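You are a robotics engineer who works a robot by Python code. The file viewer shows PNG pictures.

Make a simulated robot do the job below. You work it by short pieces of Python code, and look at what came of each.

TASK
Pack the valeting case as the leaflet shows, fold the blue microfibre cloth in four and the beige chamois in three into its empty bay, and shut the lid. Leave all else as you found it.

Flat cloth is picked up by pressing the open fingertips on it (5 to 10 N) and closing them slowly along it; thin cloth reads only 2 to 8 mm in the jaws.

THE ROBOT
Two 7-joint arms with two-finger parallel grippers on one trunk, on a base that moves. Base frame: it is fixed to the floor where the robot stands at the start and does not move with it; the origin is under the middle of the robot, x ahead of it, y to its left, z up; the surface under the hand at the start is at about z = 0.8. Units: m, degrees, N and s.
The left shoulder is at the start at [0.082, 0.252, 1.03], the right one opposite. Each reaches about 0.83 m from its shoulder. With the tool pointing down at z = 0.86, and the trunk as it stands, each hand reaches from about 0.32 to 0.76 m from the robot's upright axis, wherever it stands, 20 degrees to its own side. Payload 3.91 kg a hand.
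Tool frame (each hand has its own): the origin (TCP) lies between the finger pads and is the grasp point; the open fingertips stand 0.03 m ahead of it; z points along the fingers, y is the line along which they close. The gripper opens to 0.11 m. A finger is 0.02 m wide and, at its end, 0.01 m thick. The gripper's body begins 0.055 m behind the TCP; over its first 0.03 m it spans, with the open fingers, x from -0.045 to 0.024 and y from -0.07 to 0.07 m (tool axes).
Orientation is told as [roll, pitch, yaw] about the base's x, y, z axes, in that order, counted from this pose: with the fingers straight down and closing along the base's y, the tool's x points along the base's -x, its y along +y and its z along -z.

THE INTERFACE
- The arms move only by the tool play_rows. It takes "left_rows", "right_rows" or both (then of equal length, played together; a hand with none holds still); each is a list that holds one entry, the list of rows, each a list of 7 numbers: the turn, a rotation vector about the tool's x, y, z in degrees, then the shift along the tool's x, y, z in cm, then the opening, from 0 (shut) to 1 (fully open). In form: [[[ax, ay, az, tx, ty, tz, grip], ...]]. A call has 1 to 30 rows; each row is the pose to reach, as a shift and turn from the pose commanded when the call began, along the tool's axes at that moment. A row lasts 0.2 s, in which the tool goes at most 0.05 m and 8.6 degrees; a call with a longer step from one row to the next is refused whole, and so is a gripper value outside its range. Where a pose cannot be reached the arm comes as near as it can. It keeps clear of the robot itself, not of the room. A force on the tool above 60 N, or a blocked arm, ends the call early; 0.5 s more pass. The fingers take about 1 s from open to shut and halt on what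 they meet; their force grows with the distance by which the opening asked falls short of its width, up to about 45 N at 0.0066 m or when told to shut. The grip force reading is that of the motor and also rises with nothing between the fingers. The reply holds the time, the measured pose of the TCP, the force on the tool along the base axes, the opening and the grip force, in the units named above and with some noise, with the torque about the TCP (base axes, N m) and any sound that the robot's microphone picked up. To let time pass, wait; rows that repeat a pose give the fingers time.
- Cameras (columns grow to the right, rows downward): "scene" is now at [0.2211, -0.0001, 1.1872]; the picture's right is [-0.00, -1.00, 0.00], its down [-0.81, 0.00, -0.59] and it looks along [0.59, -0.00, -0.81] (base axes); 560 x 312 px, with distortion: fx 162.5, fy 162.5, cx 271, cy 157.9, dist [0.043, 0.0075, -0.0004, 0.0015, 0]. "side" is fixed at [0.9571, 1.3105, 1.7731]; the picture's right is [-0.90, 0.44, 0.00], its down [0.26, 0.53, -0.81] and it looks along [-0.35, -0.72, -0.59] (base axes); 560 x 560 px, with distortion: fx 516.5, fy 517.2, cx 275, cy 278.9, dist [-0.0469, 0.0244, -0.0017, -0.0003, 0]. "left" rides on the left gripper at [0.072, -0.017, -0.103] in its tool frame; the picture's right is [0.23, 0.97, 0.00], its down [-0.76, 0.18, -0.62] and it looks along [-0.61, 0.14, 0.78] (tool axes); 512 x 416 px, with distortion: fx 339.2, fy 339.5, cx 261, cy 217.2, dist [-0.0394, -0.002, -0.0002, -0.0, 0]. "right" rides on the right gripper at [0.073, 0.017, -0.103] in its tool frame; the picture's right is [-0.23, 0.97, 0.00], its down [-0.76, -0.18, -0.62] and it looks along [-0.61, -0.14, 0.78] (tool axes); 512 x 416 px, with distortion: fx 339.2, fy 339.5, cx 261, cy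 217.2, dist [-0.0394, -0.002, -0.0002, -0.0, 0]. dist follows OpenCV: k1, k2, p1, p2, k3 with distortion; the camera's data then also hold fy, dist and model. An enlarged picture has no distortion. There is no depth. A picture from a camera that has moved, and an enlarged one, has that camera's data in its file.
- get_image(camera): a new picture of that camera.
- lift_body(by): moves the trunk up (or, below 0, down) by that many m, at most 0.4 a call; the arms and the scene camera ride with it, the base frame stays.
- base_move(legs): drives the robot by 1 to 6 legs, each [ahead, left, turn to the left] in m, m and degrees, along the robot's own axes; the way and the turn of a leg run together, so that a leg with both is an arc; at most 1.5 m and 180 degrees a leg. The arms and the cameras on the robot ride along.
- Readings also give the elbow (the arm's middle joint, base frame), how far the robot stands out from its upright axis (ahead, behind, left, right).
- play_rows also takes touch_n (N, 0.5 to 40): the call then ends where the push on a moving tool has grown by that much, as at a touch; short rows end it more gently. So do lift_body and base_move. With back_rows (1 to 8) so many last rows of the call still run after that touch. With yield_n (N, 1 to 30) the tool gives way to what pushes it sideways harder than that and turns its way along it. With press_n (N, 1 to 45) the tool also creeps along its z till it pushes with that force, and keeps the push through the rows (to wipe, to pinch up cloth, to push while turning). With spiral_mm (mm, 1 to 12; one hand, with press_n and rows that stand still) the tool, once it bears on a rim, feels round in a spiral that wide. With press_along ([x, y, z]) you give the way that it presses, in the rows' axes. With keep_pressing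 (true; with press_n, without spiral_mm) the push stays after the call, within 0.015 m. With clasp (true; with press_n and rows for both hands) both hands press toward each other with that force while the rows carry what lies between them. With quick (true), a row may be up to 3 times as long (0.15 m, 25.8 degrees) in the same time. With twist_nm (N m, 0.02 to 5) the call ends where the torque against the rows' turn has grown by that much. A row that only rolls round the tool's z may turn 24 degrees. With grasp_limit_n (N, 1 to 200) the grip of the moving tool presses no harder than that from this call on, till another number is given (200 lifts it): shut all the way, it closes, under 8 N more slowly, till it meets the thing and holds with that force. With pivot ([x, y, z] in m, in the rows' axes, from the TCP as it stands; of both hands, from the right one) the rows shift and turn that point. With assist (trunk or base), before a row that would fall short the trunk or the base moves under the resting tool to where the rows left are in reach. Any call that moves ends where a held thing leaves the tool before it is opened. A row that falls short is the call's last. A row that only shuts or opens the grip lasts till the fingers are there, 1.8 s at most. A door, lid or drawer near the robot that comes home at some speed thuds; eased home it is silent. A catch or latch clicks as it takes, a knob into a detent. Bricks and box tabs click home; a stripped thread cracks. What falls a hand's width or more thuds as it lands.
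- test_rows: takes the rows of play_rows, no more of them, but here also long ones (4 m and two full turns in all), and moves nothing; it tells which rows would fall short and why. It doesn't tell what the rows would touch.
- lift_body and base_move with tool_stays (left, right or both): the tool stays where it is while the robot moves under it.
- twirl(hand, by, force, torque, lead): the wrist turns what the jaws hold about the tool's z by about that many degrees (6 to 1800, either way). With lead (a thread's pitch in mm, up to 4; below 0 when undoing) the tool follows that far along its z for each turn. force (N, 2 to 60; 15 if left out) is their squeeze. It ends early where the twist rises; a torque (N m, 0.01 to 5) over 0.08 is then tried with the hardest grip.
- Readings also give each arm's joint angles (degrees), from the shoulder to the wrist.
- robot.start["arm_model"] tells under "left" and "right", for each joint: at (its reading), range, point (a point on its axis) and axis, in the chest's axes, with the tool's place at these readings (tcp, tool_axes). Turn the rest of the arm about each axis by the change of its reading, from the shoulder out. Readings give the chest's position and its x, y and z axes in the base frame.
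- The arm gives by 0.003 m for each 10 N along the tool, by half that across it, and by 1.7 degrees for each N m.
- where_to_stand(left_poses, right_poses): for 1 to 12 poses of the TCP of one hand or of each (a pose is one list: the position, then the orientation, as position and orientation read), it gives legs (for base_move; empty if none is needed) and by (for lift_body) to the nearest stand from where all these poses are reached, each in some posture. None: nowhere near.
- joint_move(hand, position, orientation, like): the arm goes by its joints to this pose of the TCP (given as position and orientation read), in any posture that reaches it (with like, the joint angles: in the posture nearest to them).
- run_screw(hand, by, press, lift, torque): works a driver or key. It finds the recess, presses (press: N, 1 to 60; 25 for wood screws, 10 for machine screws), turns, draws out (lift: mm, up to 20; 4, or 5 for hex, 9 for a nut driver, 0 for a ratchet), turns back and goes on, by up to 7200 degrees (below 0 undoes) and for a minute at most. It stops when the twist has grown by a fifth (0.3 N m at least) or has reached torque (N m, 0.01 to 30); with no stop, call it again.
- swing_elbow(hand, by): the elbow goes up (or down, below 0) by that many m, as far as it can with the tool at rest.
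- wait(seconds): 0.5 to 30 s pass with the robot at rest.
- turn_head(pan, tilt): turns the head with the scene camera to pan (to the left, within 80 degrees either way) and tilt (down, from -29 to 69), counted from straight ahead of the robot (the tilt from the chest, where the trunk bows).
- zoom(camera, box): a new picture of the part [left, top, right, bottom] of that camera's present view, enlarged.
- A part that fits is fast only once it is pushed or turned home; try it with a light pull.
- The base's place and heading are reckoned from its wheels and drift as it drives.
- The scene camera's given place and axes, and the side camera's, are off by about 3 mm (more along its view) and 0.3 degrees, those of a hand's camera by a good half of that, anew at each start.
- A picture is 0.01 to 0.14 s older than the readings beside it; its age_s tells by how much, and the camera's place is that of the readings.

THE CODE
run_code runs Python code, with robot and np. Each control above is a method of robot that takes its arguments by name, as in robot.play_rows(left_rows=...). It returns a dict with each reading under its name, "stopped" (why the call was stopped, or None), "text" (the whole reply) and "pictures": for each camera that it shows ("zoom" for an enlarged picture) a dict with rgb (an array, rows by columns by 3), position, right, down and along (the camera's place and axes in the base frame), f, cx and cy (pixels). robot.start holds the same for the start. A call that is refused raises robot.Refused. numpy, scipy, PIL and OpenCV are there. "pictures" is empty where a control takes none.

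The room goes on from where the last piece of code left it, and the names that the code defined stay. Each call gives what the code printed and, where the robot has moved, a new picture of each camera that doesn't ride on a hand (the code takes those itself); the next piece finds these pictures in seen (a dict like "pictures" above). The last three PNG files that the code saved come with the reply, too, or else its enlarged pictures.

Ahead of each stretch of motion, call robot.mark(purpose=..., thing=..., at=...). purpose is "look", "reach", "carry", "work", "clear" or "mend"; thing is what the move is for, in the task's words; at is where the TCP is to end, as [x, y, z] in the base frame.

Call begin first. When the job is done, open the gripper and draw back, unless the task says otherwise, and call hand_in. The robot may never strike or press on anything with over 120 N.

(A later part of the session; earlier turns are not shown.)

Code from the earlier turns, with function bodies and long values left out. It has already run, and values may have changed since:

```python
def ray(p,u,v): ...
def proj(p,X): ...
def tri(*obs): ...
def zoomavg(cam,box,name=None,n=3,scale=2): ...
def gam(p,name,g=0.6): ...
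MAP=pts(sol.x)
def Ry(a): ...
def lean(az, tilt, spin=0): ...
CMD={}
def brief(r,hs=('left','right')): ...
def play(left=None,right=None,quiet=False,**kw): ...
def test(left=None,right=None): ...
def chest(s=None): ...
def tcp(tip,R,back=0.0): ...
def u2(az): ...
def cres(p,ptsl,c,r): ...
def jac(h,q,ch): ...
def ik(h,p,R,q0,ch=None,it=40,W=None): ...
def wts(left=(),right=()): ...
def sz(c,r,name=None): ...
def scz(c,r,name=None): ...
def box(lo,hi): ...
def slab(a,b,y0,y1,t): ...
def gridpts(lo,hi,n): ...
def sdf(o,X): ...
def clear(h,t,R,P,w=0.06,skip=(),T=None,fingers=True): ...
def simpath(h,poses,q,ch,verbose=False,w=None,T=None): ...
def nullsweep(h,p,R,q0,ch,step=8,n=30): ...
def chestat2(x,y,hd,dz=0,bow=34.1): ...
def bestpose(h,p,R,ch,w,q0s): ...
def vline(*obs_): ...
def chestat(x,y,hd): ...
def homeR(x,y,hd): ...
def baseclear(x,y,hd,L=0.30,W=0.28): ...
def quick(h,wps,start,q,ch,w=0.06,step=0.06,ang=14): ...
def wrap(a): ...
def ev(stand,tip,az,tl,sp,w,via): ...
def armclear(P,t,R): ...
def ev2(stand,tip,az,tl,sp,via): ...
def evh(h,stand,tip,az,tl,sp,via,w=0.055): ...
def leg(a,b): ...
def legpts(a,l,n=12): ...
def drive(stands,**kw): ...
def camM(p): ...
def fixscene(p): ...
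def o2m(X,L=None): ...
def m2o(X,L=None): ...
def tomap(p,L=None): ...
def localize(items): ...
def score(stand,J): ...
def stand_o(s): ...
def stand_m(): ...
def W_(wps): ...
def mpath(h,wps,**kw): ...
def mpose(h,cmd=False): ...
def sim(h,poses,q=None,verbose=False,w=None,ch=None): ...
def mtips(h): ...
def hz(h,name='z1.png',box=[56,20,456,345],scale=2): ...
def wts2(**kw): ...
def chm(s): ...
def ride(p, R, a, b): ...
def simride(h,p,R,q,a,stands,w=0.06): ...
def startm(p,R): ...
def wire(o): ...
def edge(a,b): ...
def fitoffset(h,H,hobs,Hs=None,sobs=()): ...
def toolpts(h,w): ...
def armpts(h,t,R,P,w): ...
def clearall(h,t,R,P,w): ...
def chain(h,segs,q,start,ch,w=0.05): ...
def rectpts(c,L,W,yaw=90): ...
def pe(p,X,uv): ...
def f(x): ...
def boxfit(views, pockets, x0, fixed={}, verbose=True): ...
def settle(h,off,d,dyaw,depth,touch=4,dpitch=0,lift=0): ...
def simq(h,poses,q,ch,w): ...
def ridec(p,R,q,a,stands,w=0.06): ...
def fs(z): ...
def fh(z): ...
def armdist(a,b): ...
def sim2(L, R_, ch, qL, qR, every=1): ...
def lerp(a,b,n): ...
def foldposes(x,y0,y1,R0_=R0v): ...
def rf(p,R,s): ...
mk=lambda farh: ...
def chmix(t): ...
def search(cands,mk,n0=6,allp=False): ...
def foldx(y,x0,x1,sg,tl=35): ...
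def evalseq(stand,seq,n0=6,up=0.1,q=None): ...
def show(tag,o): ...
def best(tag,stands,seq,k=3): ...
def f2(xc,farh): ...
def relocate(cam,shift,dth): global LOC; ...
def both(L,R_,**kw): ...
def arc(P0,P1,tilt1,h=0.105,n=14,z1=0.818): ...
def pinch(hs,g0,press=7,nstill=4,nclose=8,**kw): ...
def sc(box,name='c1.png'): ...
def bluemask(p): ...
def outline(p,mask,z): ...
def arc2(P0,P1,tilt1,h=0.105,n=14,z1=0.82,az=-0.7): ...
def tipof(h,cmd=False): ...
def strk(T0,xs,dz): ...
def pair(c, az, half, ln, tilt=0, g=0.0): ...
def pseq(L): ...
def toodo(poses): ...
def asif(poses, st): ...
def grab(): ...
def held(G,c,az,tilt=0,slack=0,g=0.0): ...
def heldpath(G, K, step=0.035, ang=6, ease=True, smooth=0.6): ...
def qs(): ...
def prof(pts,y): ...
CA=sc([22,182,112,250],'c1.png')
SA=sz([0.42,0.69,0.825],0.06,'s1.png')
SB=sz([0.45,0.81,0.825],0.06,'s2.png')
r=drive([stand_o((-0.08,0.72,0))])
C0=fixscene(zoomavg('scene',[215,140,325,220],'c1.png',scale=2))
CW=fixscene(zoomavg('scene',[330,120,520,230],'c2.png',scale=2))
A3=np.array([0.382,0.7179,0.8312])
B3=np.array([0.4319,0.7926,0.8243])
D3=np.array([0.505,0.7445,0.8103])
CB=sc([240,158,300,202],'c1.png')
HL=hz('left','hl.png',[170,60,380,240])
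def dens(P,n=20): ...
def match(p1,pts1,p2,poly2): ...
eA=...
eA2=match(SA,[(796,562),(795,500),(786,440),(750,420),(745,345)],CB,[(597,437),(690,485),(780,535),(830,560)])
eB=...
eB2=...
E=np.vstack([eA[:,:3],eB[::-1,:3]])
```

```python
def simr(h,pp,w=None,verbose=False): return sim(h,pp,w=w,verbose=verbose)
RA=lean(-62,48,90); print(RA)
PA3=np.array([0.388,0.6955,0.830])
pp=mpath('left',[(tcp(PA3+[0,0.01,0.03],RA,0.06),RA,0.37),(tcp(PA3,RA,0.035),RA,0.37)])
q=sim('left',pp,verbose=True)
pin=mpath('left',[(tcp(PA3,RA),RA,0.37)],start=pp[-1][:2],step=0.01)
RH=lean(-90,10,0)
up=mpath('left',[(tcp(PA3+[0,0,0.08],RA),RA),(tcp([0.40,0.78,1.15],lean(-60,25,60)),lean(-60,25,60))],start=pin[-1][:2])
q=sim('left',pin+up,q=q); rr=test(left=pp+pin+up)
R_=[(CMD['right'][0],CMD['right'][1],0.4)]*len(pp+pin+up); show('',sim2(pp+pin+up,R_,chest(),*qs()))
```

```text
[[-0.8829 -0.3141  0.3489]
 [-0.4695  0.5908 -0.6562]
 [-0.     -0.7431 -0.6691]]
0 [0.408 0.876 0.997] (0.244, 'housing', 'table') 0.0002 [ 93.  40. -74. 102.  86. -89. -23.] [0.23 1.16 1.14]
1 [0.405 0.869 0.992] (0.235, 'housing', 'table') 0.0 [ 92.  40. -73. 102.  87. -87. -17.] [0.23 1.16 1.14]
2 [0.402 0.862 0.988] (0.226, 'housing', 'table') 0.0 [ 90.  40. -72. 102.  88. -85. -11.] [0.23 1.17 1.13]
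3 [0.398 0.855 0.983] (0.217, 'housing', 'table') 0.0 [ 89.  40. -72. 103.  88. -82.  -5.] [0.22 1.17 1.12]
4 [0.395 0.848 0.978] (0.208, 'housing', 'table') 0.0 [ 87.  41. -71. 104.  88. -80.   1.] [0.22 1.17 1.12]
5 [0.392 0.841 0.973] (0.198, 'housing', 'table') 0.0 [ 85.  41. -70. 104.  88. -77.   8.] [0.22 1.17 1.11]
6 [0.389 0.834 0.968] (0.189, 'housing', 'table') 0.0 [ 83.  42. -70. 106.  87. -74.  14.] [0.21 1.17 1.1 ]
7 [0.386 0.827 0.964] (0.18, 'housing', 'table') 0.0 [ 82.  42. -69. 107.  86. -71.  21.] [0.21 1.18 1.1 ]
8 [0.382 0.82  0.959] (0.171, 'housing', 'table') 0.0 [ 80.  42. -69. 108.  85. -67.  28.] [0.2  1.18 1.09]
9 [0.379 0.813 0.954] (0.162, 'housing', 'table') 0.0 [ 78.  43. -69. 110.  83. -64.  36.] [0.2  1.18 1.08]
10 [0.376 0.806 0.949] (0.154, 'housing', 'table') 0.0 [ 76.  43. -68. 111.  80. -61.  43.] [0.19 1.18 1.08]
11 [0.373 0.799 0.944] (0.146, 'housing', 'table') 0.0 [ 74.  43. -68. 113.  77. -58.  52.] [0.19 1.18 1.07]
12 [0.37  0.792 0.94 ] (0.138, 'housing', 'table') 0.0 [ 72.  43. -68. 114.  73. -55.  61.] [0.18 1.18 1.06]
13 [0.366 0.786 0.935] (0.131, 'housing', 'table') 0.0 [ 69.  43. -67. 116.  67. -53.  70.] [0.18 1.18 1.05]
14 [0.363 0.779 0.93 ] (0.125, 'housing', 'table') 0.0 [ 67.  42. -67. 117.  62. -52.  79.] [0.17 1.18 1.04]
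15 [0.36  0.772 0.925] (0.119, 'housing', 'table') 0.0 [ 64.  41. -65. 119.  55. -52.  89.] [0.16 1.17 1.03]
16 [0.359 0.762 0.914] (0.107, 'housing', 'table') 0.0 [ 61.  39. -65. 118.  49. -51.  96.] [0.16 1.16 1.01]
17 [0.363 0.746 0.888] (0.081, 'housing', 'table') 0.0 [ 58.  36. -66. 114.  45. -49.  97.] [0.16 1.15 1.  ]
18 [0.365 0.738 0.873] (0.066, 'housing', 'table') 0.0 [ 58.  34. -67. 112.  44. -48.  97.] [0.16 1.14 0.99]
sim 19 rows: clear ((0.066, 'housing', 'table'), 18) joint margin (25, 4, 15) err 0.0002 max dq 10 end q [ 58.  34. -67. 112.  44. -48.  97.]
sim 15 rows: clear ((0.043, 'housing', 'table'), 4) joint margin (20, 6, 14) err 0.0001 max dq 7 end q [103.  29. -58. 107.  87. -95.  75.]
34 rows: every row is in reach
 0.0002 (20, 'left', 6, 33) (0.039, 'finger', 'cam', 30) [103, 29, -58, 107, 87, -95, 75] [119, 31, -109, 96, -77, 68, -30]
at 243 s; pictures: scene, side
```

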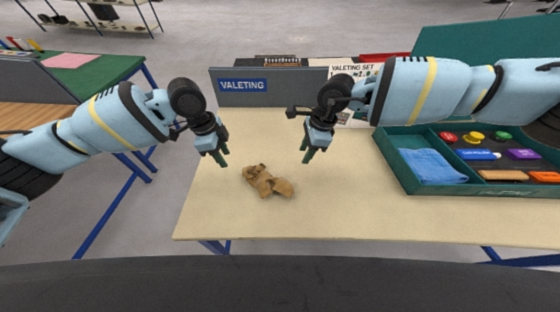

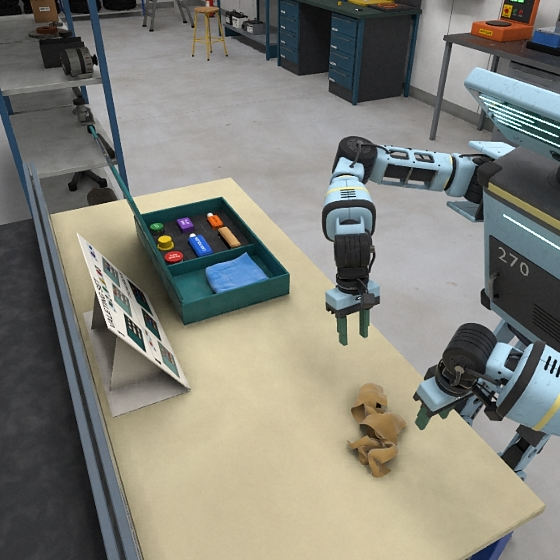

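```python
RW=lean(-90,-45)
pl,pr=both([(tcp(PA3+[0,0.01,0.03],RA,0.06),RA,0.37),(tcp(PA3,RA,0.035),RA,0.37)],[(tcp([0.41,0.56,0.96],RW),RW,0.4)],ang=8)
show('',sim2(pl,pr,chest(),*qs())); rr=test(left=pl,right=pr)
if 'every row' in rr['text']:
    robot.mark(purpose='reach',thing='beige chamois',at=list(map(float,m2o(tcp(PA3,RA)))))
    r=play(left=pl,right=pr)
    HL=hz('left','hl.png',[100,20,420,280]); gam(HL,'hl.png',0.8); CB=sc([240,158,310,208],'c1.png'); S=sz([0.39,0.72,0.84],0.06,'s1.png')
    print(np.round(mtips('left'),4))
```

```text
0.0003 (25, 'left', 4, 14) (0.156, 'finger', 'finger', 16) [58, 34, -67, 112, 44, -48, 97] [101, 55, -96, 99, -56, 52, -63]
18 rows: every row is in reach
t 247.1 stopped: None
left [0.2957 0.7482 0.8727] [-48.    0.1  31.5] F [0.7, 1.3, -0.6] T [-0.2, 0.05, -0.14] w 0.0405 gf 0.1 
    elbow [0.062, 1.132, 0.986] [56.5, 33.7, -65.5, 111.5, 44.2, -48.4, 95.7]
right [0.3534 0.5517 0.9811] [  0.3  45.  -86. ] F [0.2, 0.2, -0.3] T [0.01, 0.01, 0.02] w 0.0444 gf 0.1 
    elbow [0.1358, 0.215, 1.174] [100.0, 54.6, -94.5, 98.3, -56.5, 52.3, -63.6]
  | left joints allow a turn about the tool's z of: [360.0, -120.0] / right joints allow a turn about the tool's z of: [270.0, -110.0] / stops so far: 1
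[[0.3912 0.7118 0.8677]
 [0.3735 0.7024 0.8677]
 [0.3784 0.7357 0.8376]
 [0.3607 0.7263 0.8376]]
at 247 s; pictures: scene, side, hl.png, c1.png, s1.png
```

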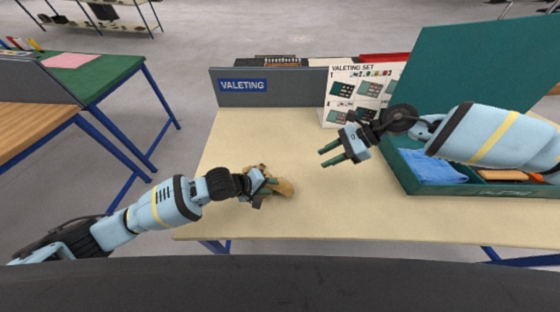

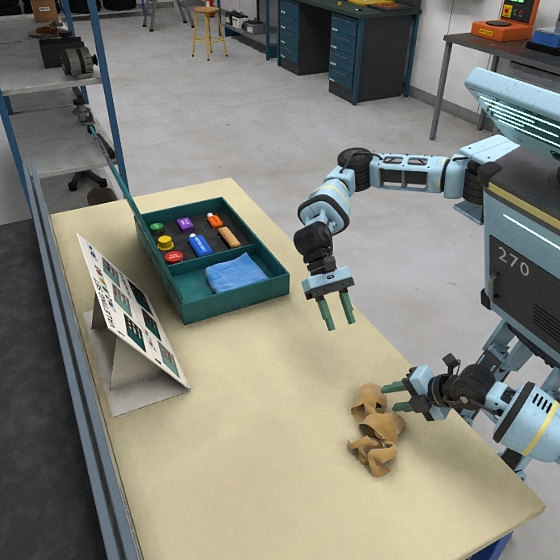

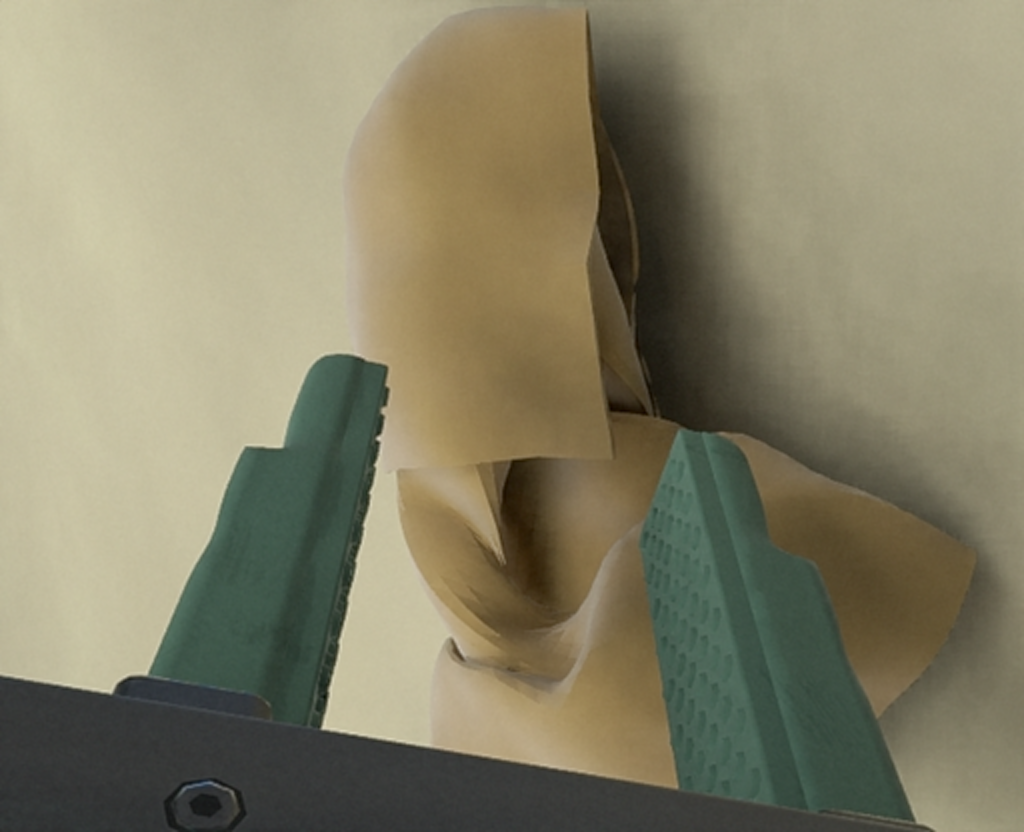

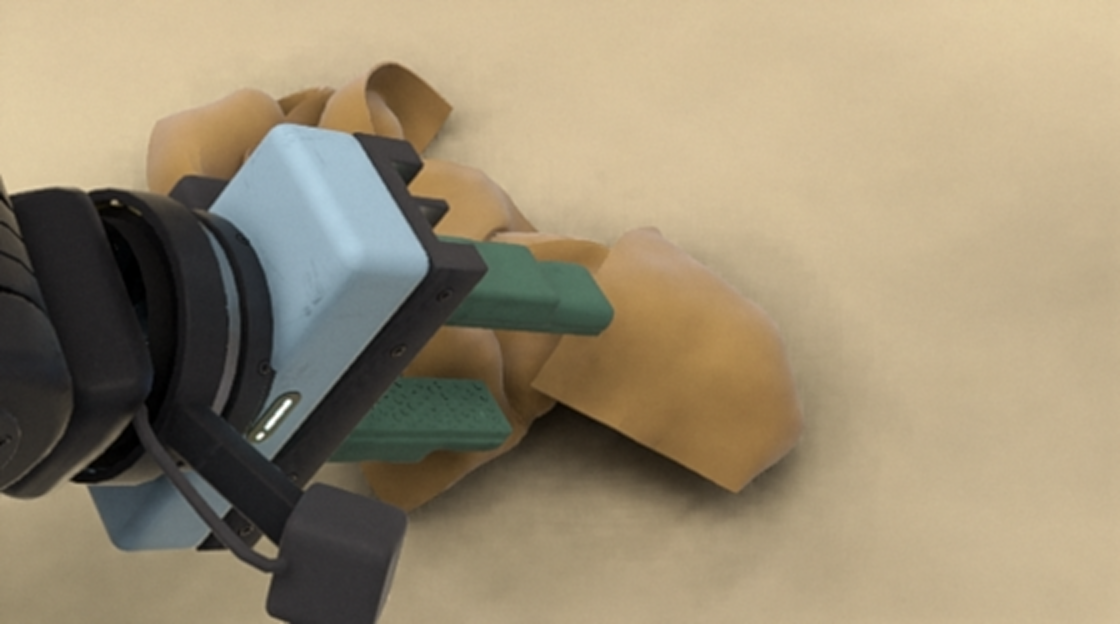

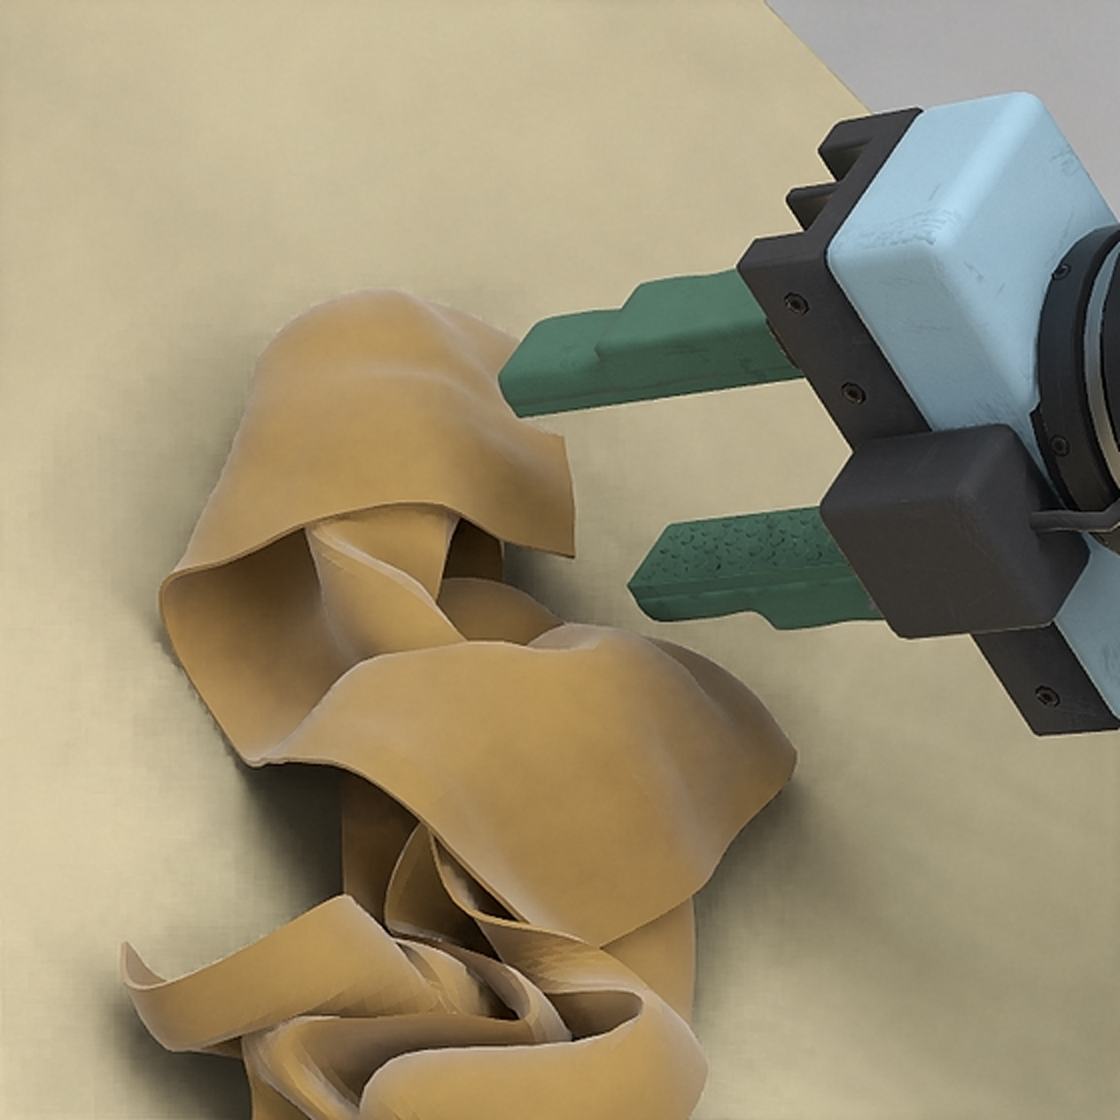

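```python
print(tri((S,628,588),(CB,485,381)),tri((S,668,523),(CB,511,430)))
pm,Rm=mpose('left')
print('A',tri((S,574,557),(CB,531,387)), tri((S,574,557),(HL,612,459)))
def tipframe(h,X): p,R=mpose(h); return R.T@(np.array(X)-p)-[0,0,0.03]
d=np.array([0,0,0.])
for X in(A3,eA[1,:3],eA[2,:3],eA2[1,:3],eA2[2,:3]): print(np.round(tipframe('left',X),4),proj(HL,X))
```

```text
(array([0.3805, 0.7325, 0.8359]), [0.0006, 0.0006]) (array([0.3637, 0.724 , 0.8372]), [0.0013, 0.0013])
A (array([0.3819, 0.7181, 0.8302]), [0.0011, 0.0011]) (array([0.3817, 0.7183, 0.8292]), [0.0017, 0.0017])
[-0.0049  0.0134  0.0172] [[592.6212 453.9557]]
[-0.0136  0.0006  0.0243] [[502.3536 463.3404]]
[-0.0177 -0.0092  0.0256] [[440.9106 468.2239]]
[0.0088 0.0082 0.0227] [[582.4618 353.1946]]
[0.0228 0.003  0.0299] [[571.216  240.1044]]
at 247 s; pictures: none, as the robot has not moved
```

```python
p0,R_=mpose('left',True)
pp=mpath('left',[(p0+R_@[-0.001,0.003,0.012],),(p0+R_@[-0.001,0.001,0.030],)],step=0.009,smooth=0.004,ease=False)
r=play(left=pp)
HL=hz('left','hl.png',[100,20,420,280]); gam(HL,'hl.png',0.8); S=sz([0.39,0.72,0.84],0.05,'s1.png')
```

```text
t 248.2 stopped: None
left [0.3076 0.7299 0.8525] [-48.    0.   31.4] F [0.6, 1.7, -0.8] T [-0.25, 0.03, -0.15] w 0.0405 gf 0.1 
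    elbow [0.0681, 1.111, 0.976] [56.3, 29.6, -66.4, 105.7, 43.2, -46.6, 94.0]
  | left joints allow a turn about the tool's z of: [360.0, -120.0] / stops so far: 1
at 248 s; pictures: scene, side, hl.png, s1.png
```

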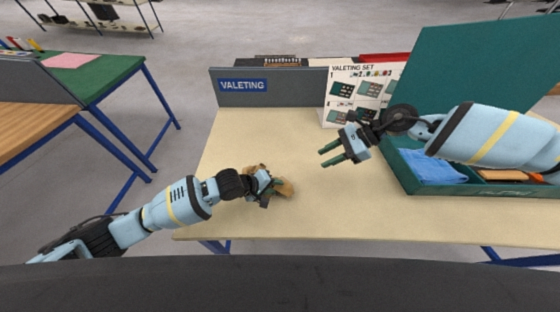

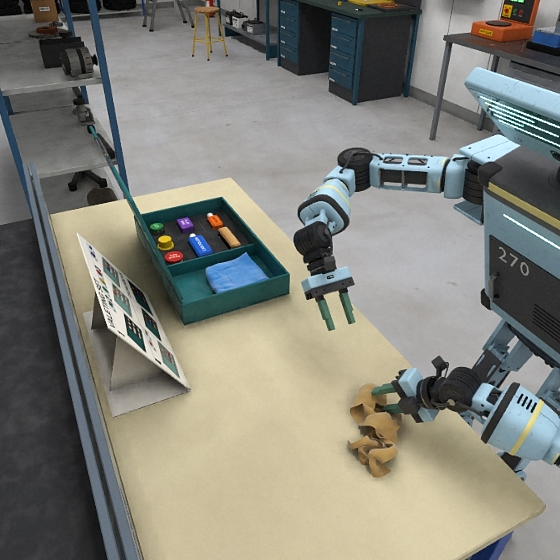

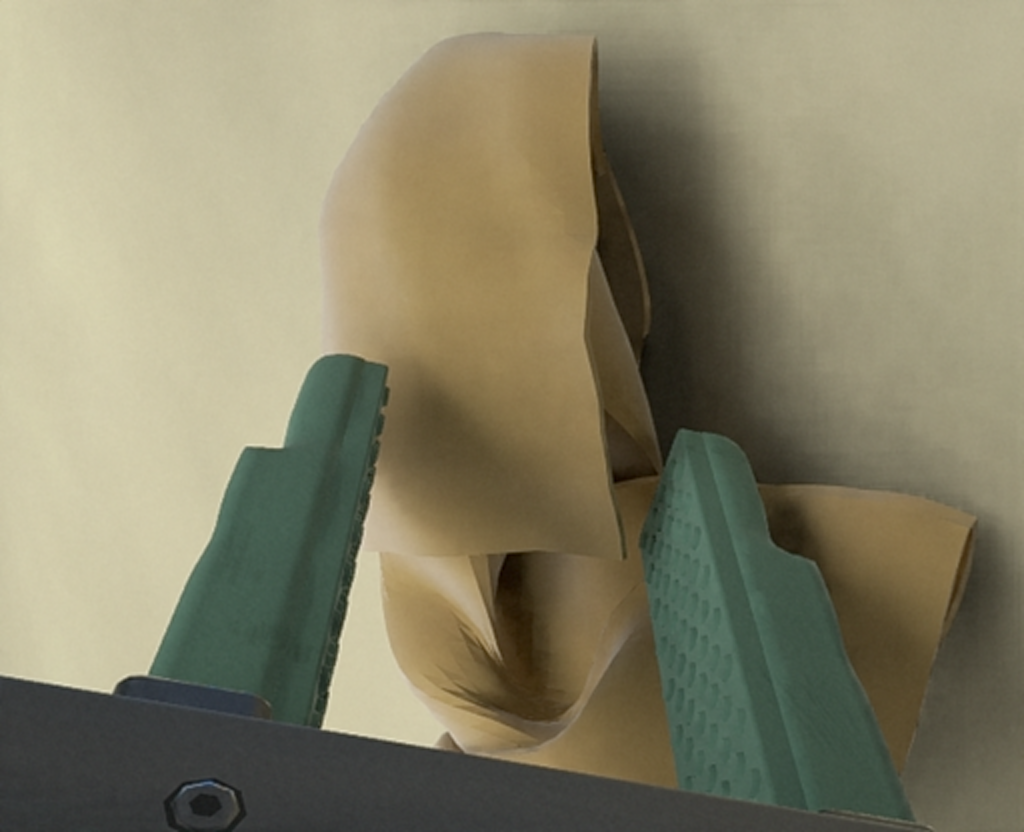

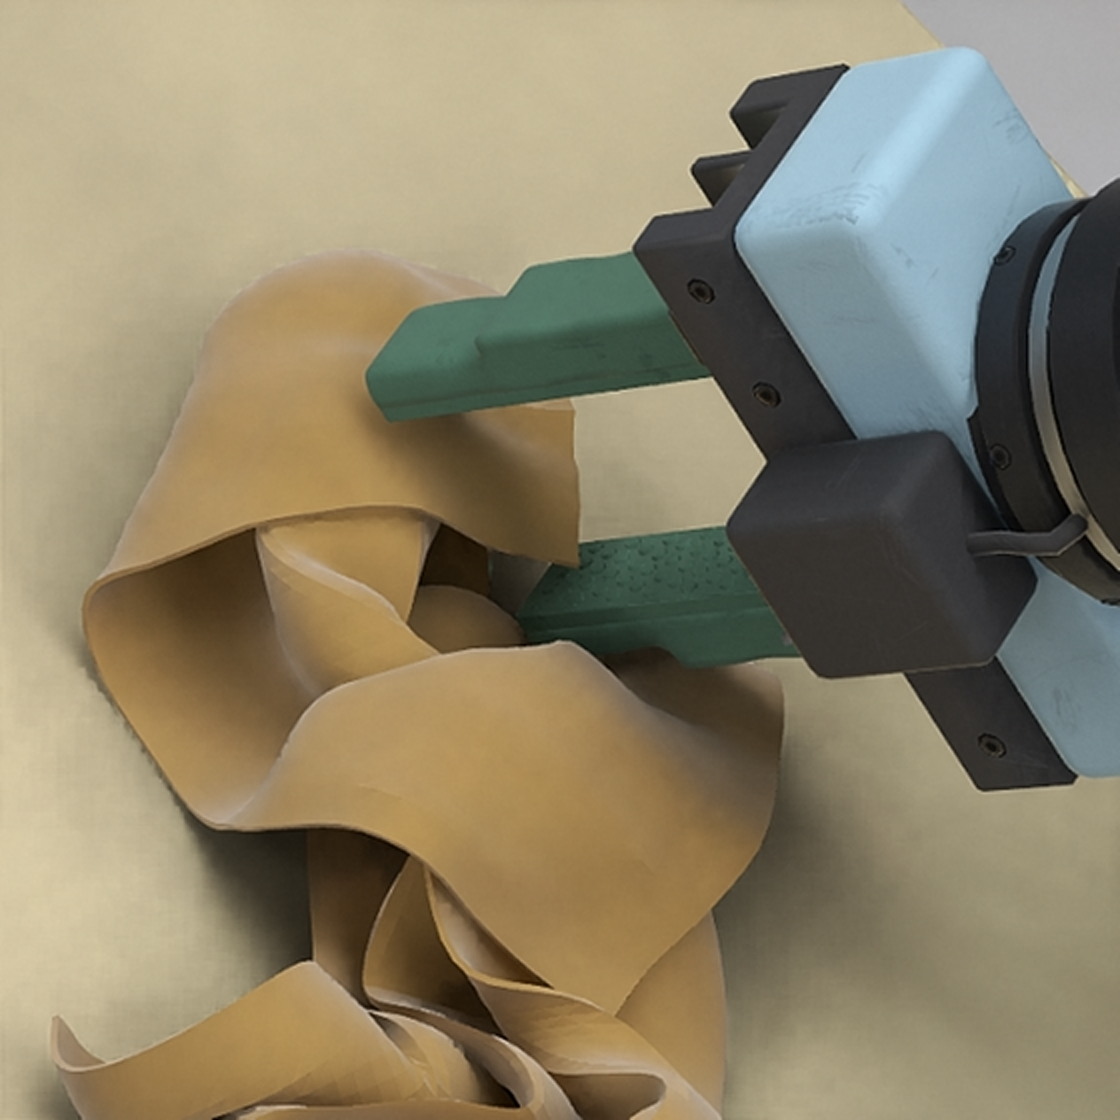

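```python
p0,R_=mpose('left',True)
pp=toodo([(p0+R_@np.array(d),R_,g) for d,g in(([0,0,0.003],0.30),([0,-0.001,0.006],0.23),([0,-0.001,0.009],0.16),([0,-0.001,0.011],0.08),([0,-0.001,0.011],0.0),([0,-0.001,0.011],0.0),([0,-0.001,0.011],0.0))])
r=play(left=pp,grasp_limit_n=200)
HL=hz('left','hl.png',[100,20,420,280]); gam(HL,'hl.png',0.8); S=sz([0.39,0.72,0.84],0.05,'s1.png'); CB=sc([250,165,310,208],'c1.png')
```

```text
t 250.3 stopped: None
left [0.3124 0.7225 0.846 ] [-48.    0.   31.4] F [0.7, 1.2, -0.8] T [-0.21, 0.03, -0.13] w 0.0019 gf 34.4 
    elbow [0.0739, 1.1041, 0.976] [57.2, 28.3, -67.8, 103.6, 42.9, -45.5, 94.3]
  | left joints allow a turn about the tool's z of: [360.0, -120.0] / stops so far: 1
at 250 s; pictures: scene, side, hl.png, s1.png, c1.png
```

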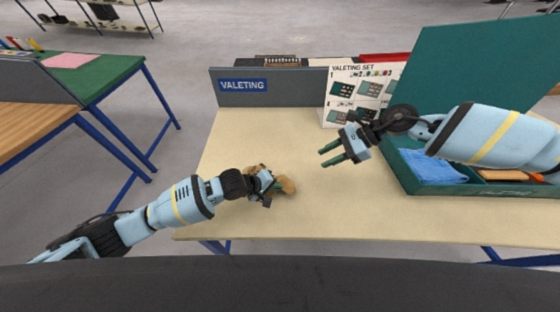

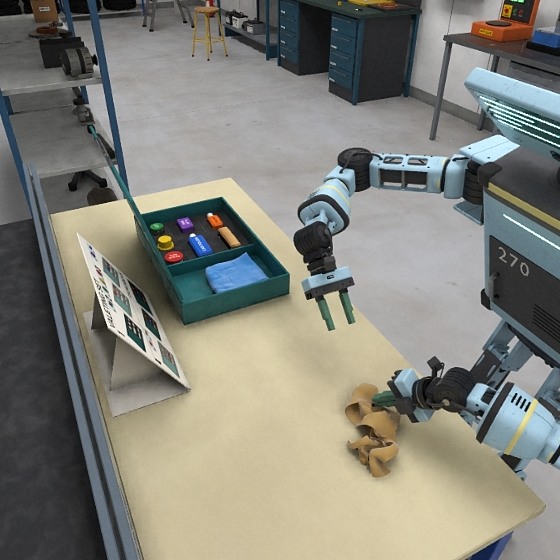

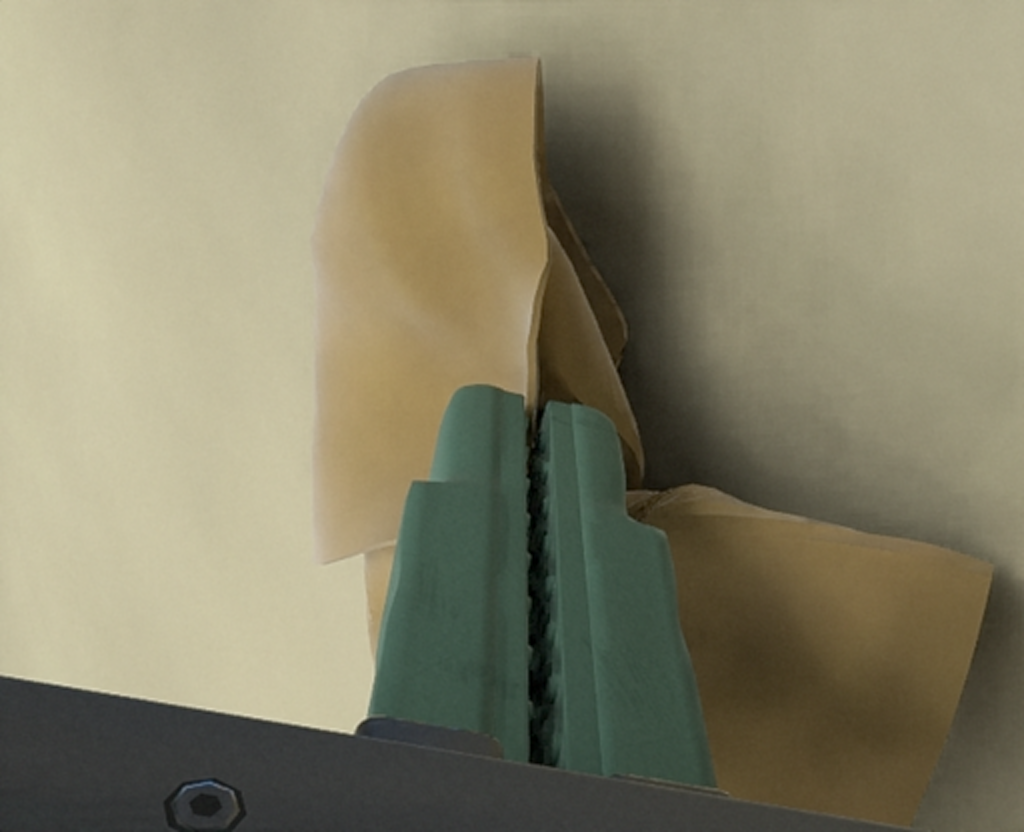

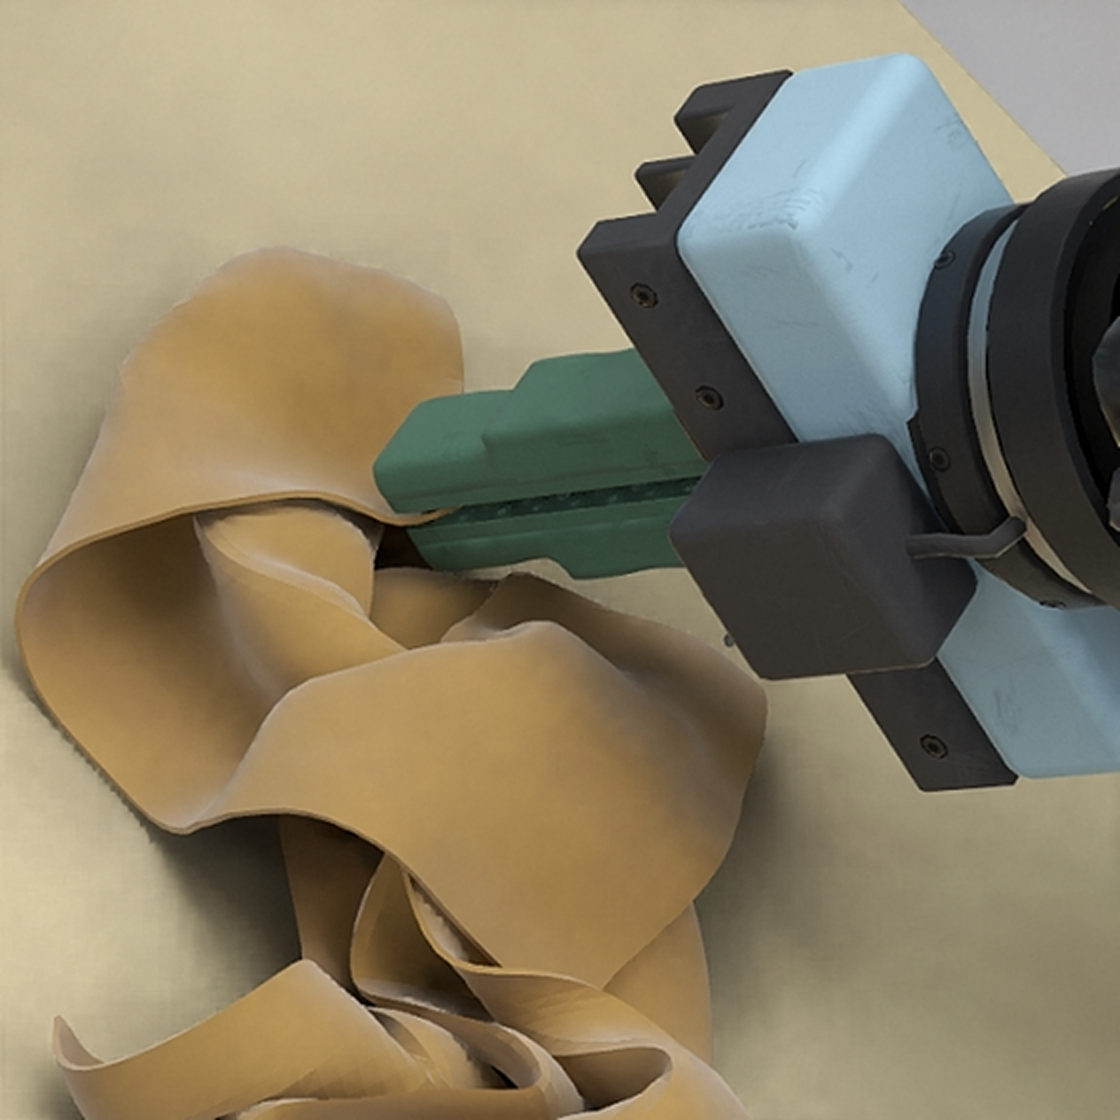

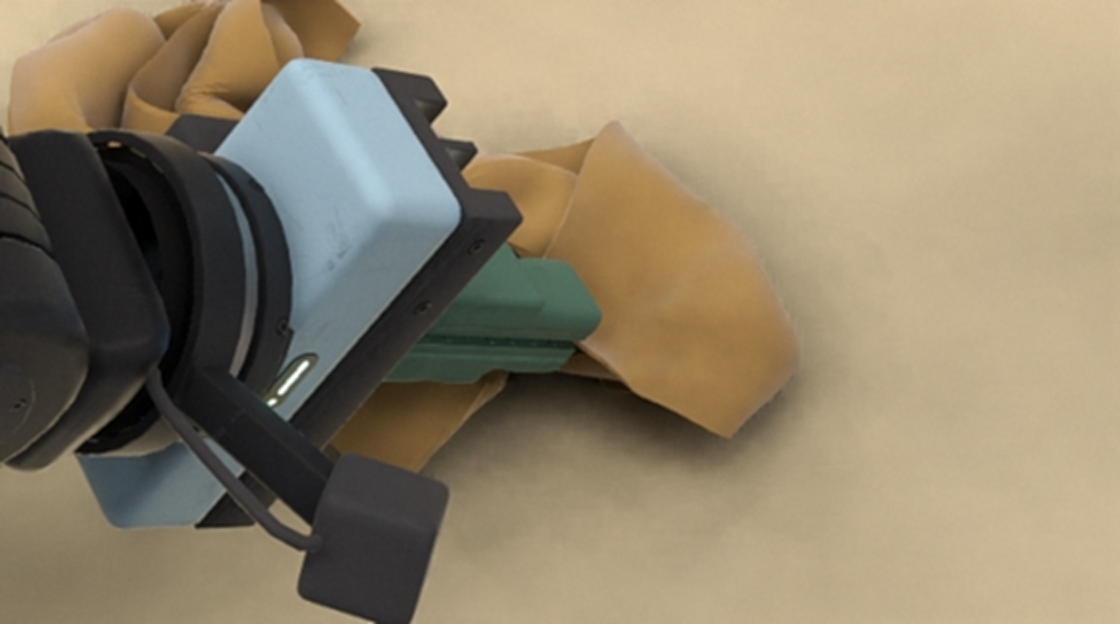

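```python
t0=tipof('left',True); R0l=mpose('left',True)[1]
RU=Ry(-12)@lean(-90,25,0); print(RU)
pp=mpath('left',[(tcp(t0+[0.002,0.005,0.06],R0l),R0l,0),(tcp([0.41,0.75,1.02],lean(-65,35,55)),lean(-65,35,55),0),(tcp([0.42,0.77,1.21],RU),RU,0)],step=0.03,ang=7)
sim('left',pp); R_=[(CMD['right'][0],CMD['right'][1],0.4)]*len(pp); show('',sim2(pp,R_,chest(),*qs())); rr=test(left=pp)
if 'every row' in rr['text']:
    robot.mark(purpose='work',thing='beige chamois',at=list(map(float,pp[-1][0])))
    r=play(left=pp[:6]); print(tipof('left'))
    S=sz([0.41,0.74,0.88],0.1,'s1.png'); HL=hz('left','hl.png',[0,0,512,416])
```

```text
[[ 0.0879  0.9781  0.1884]
 [ 0.9063  0.     -0.4226]
 [-0.4134  0.2079 -0.8865]]
sim 21 rows: clear ((0.056, 'housing', 'table'), 0) joint margin (22, 6, 20) err 0.0001 max dq 7 end q [113.  28. -61.  96.  95. -93. -21.]
 0.0001 (22, 'left', 6, 20) (0.122, 'finger', 'finger', 2) [113, 28, -61, 96, 95, -93, -21] [100, 55, -95, 99, -57, 52, -63]
21 rows: every row is in reach
t 252.0 stopped: None
left [0.3243 0.7583 0.9906] [-38.3 -12.8  12.2] F [0.4, 1.1, -0.7] T [-0.2, 0.07, -0.07] w 0.0018 gf 34.5 
    elbow [0.13, 1.1351, 1.0689] [77.8, 33.5, -66.0, 113.0, 64.1, -64.7, 76.5]
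  | left joints allow a turn about the tool's z of: [360.0, -130.0] / stops so far: 1
[0.4026 0.7295 0.9676]
at 252 s; pictures: scene, side, s1.png, hl.png
```

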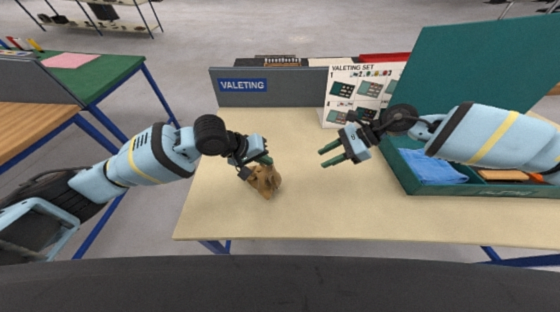

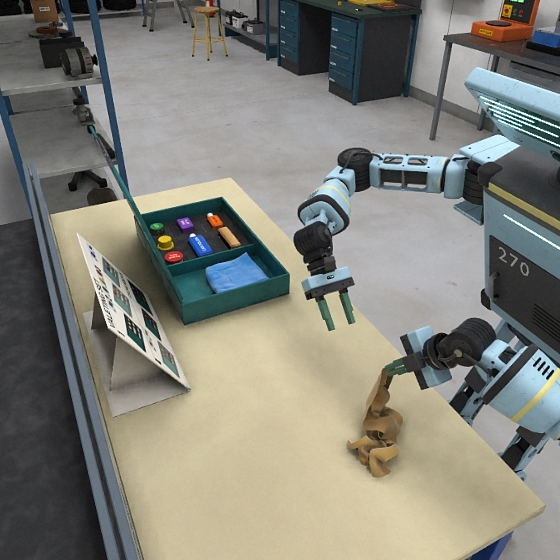

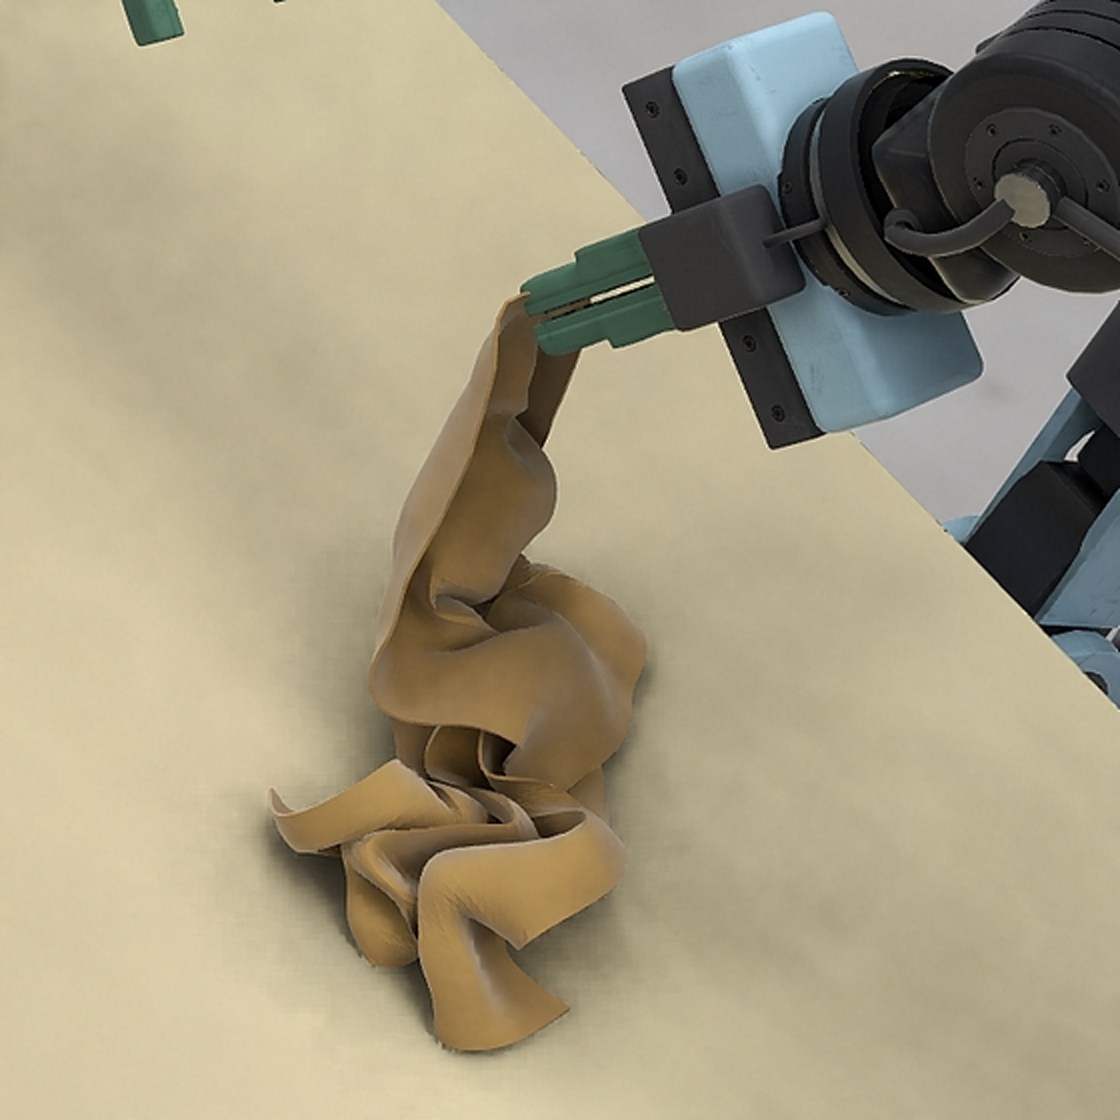

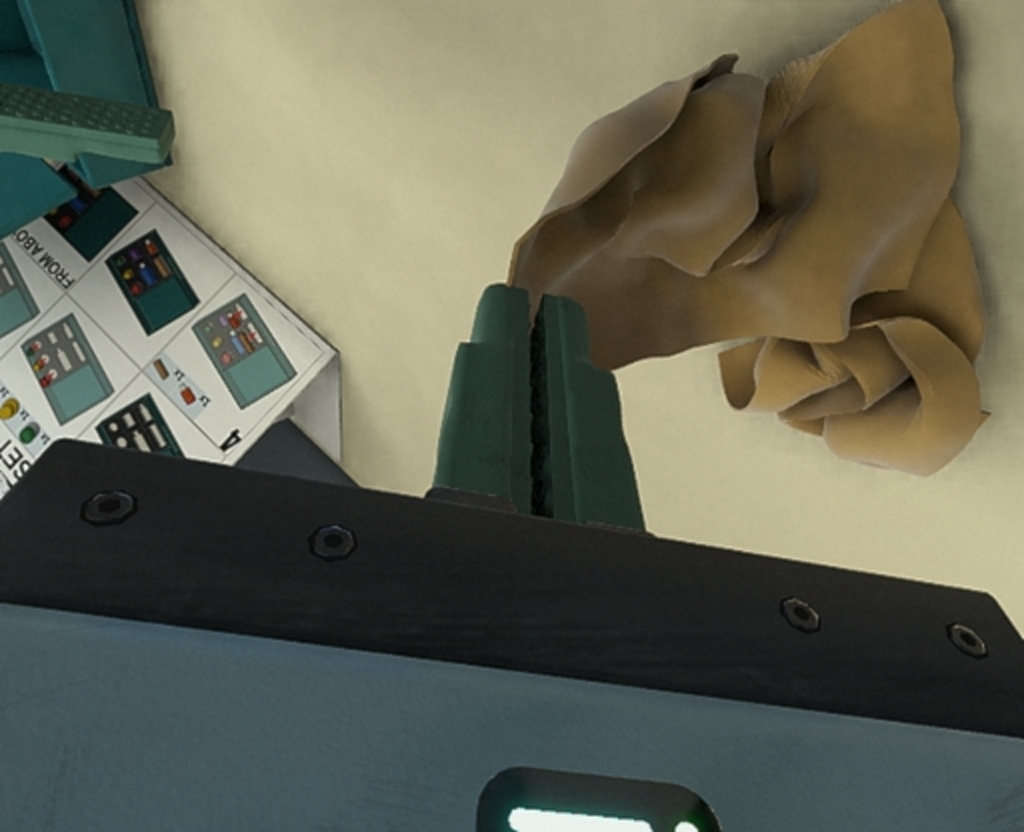

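```python
r=play(left=pp[6:]); print(tipof('left'))
S=sz([0.42,0.77,1.0],0.2,'s1.png'); CB=sc([200,90,340,220],'c1.png'); HR=hz('right','hr.png',[0,0,512,416])
```

```text
t 255.7 stopped: None
left [0.3419 0.7958 1.2363] [ 13.2 -24.4 -92.2] F [0.6, 1.2, -0.8] T [-0.19, 0.09, -0.04] w 0.0018 gf 34.6 
    elbow [0.1789, 1.1061, 1.2421] [112.0, 27.3, -59.8, 96.1, 94.7, -93.8, -21.5]
  | left joints allow a turn about the tool's z of: [150.0, -190.0] / stops so far: 1
[0.4202 0.7707 1.2097]
at 258 s; pictures: scene, side, s1.png, c1.png, hr.png
```

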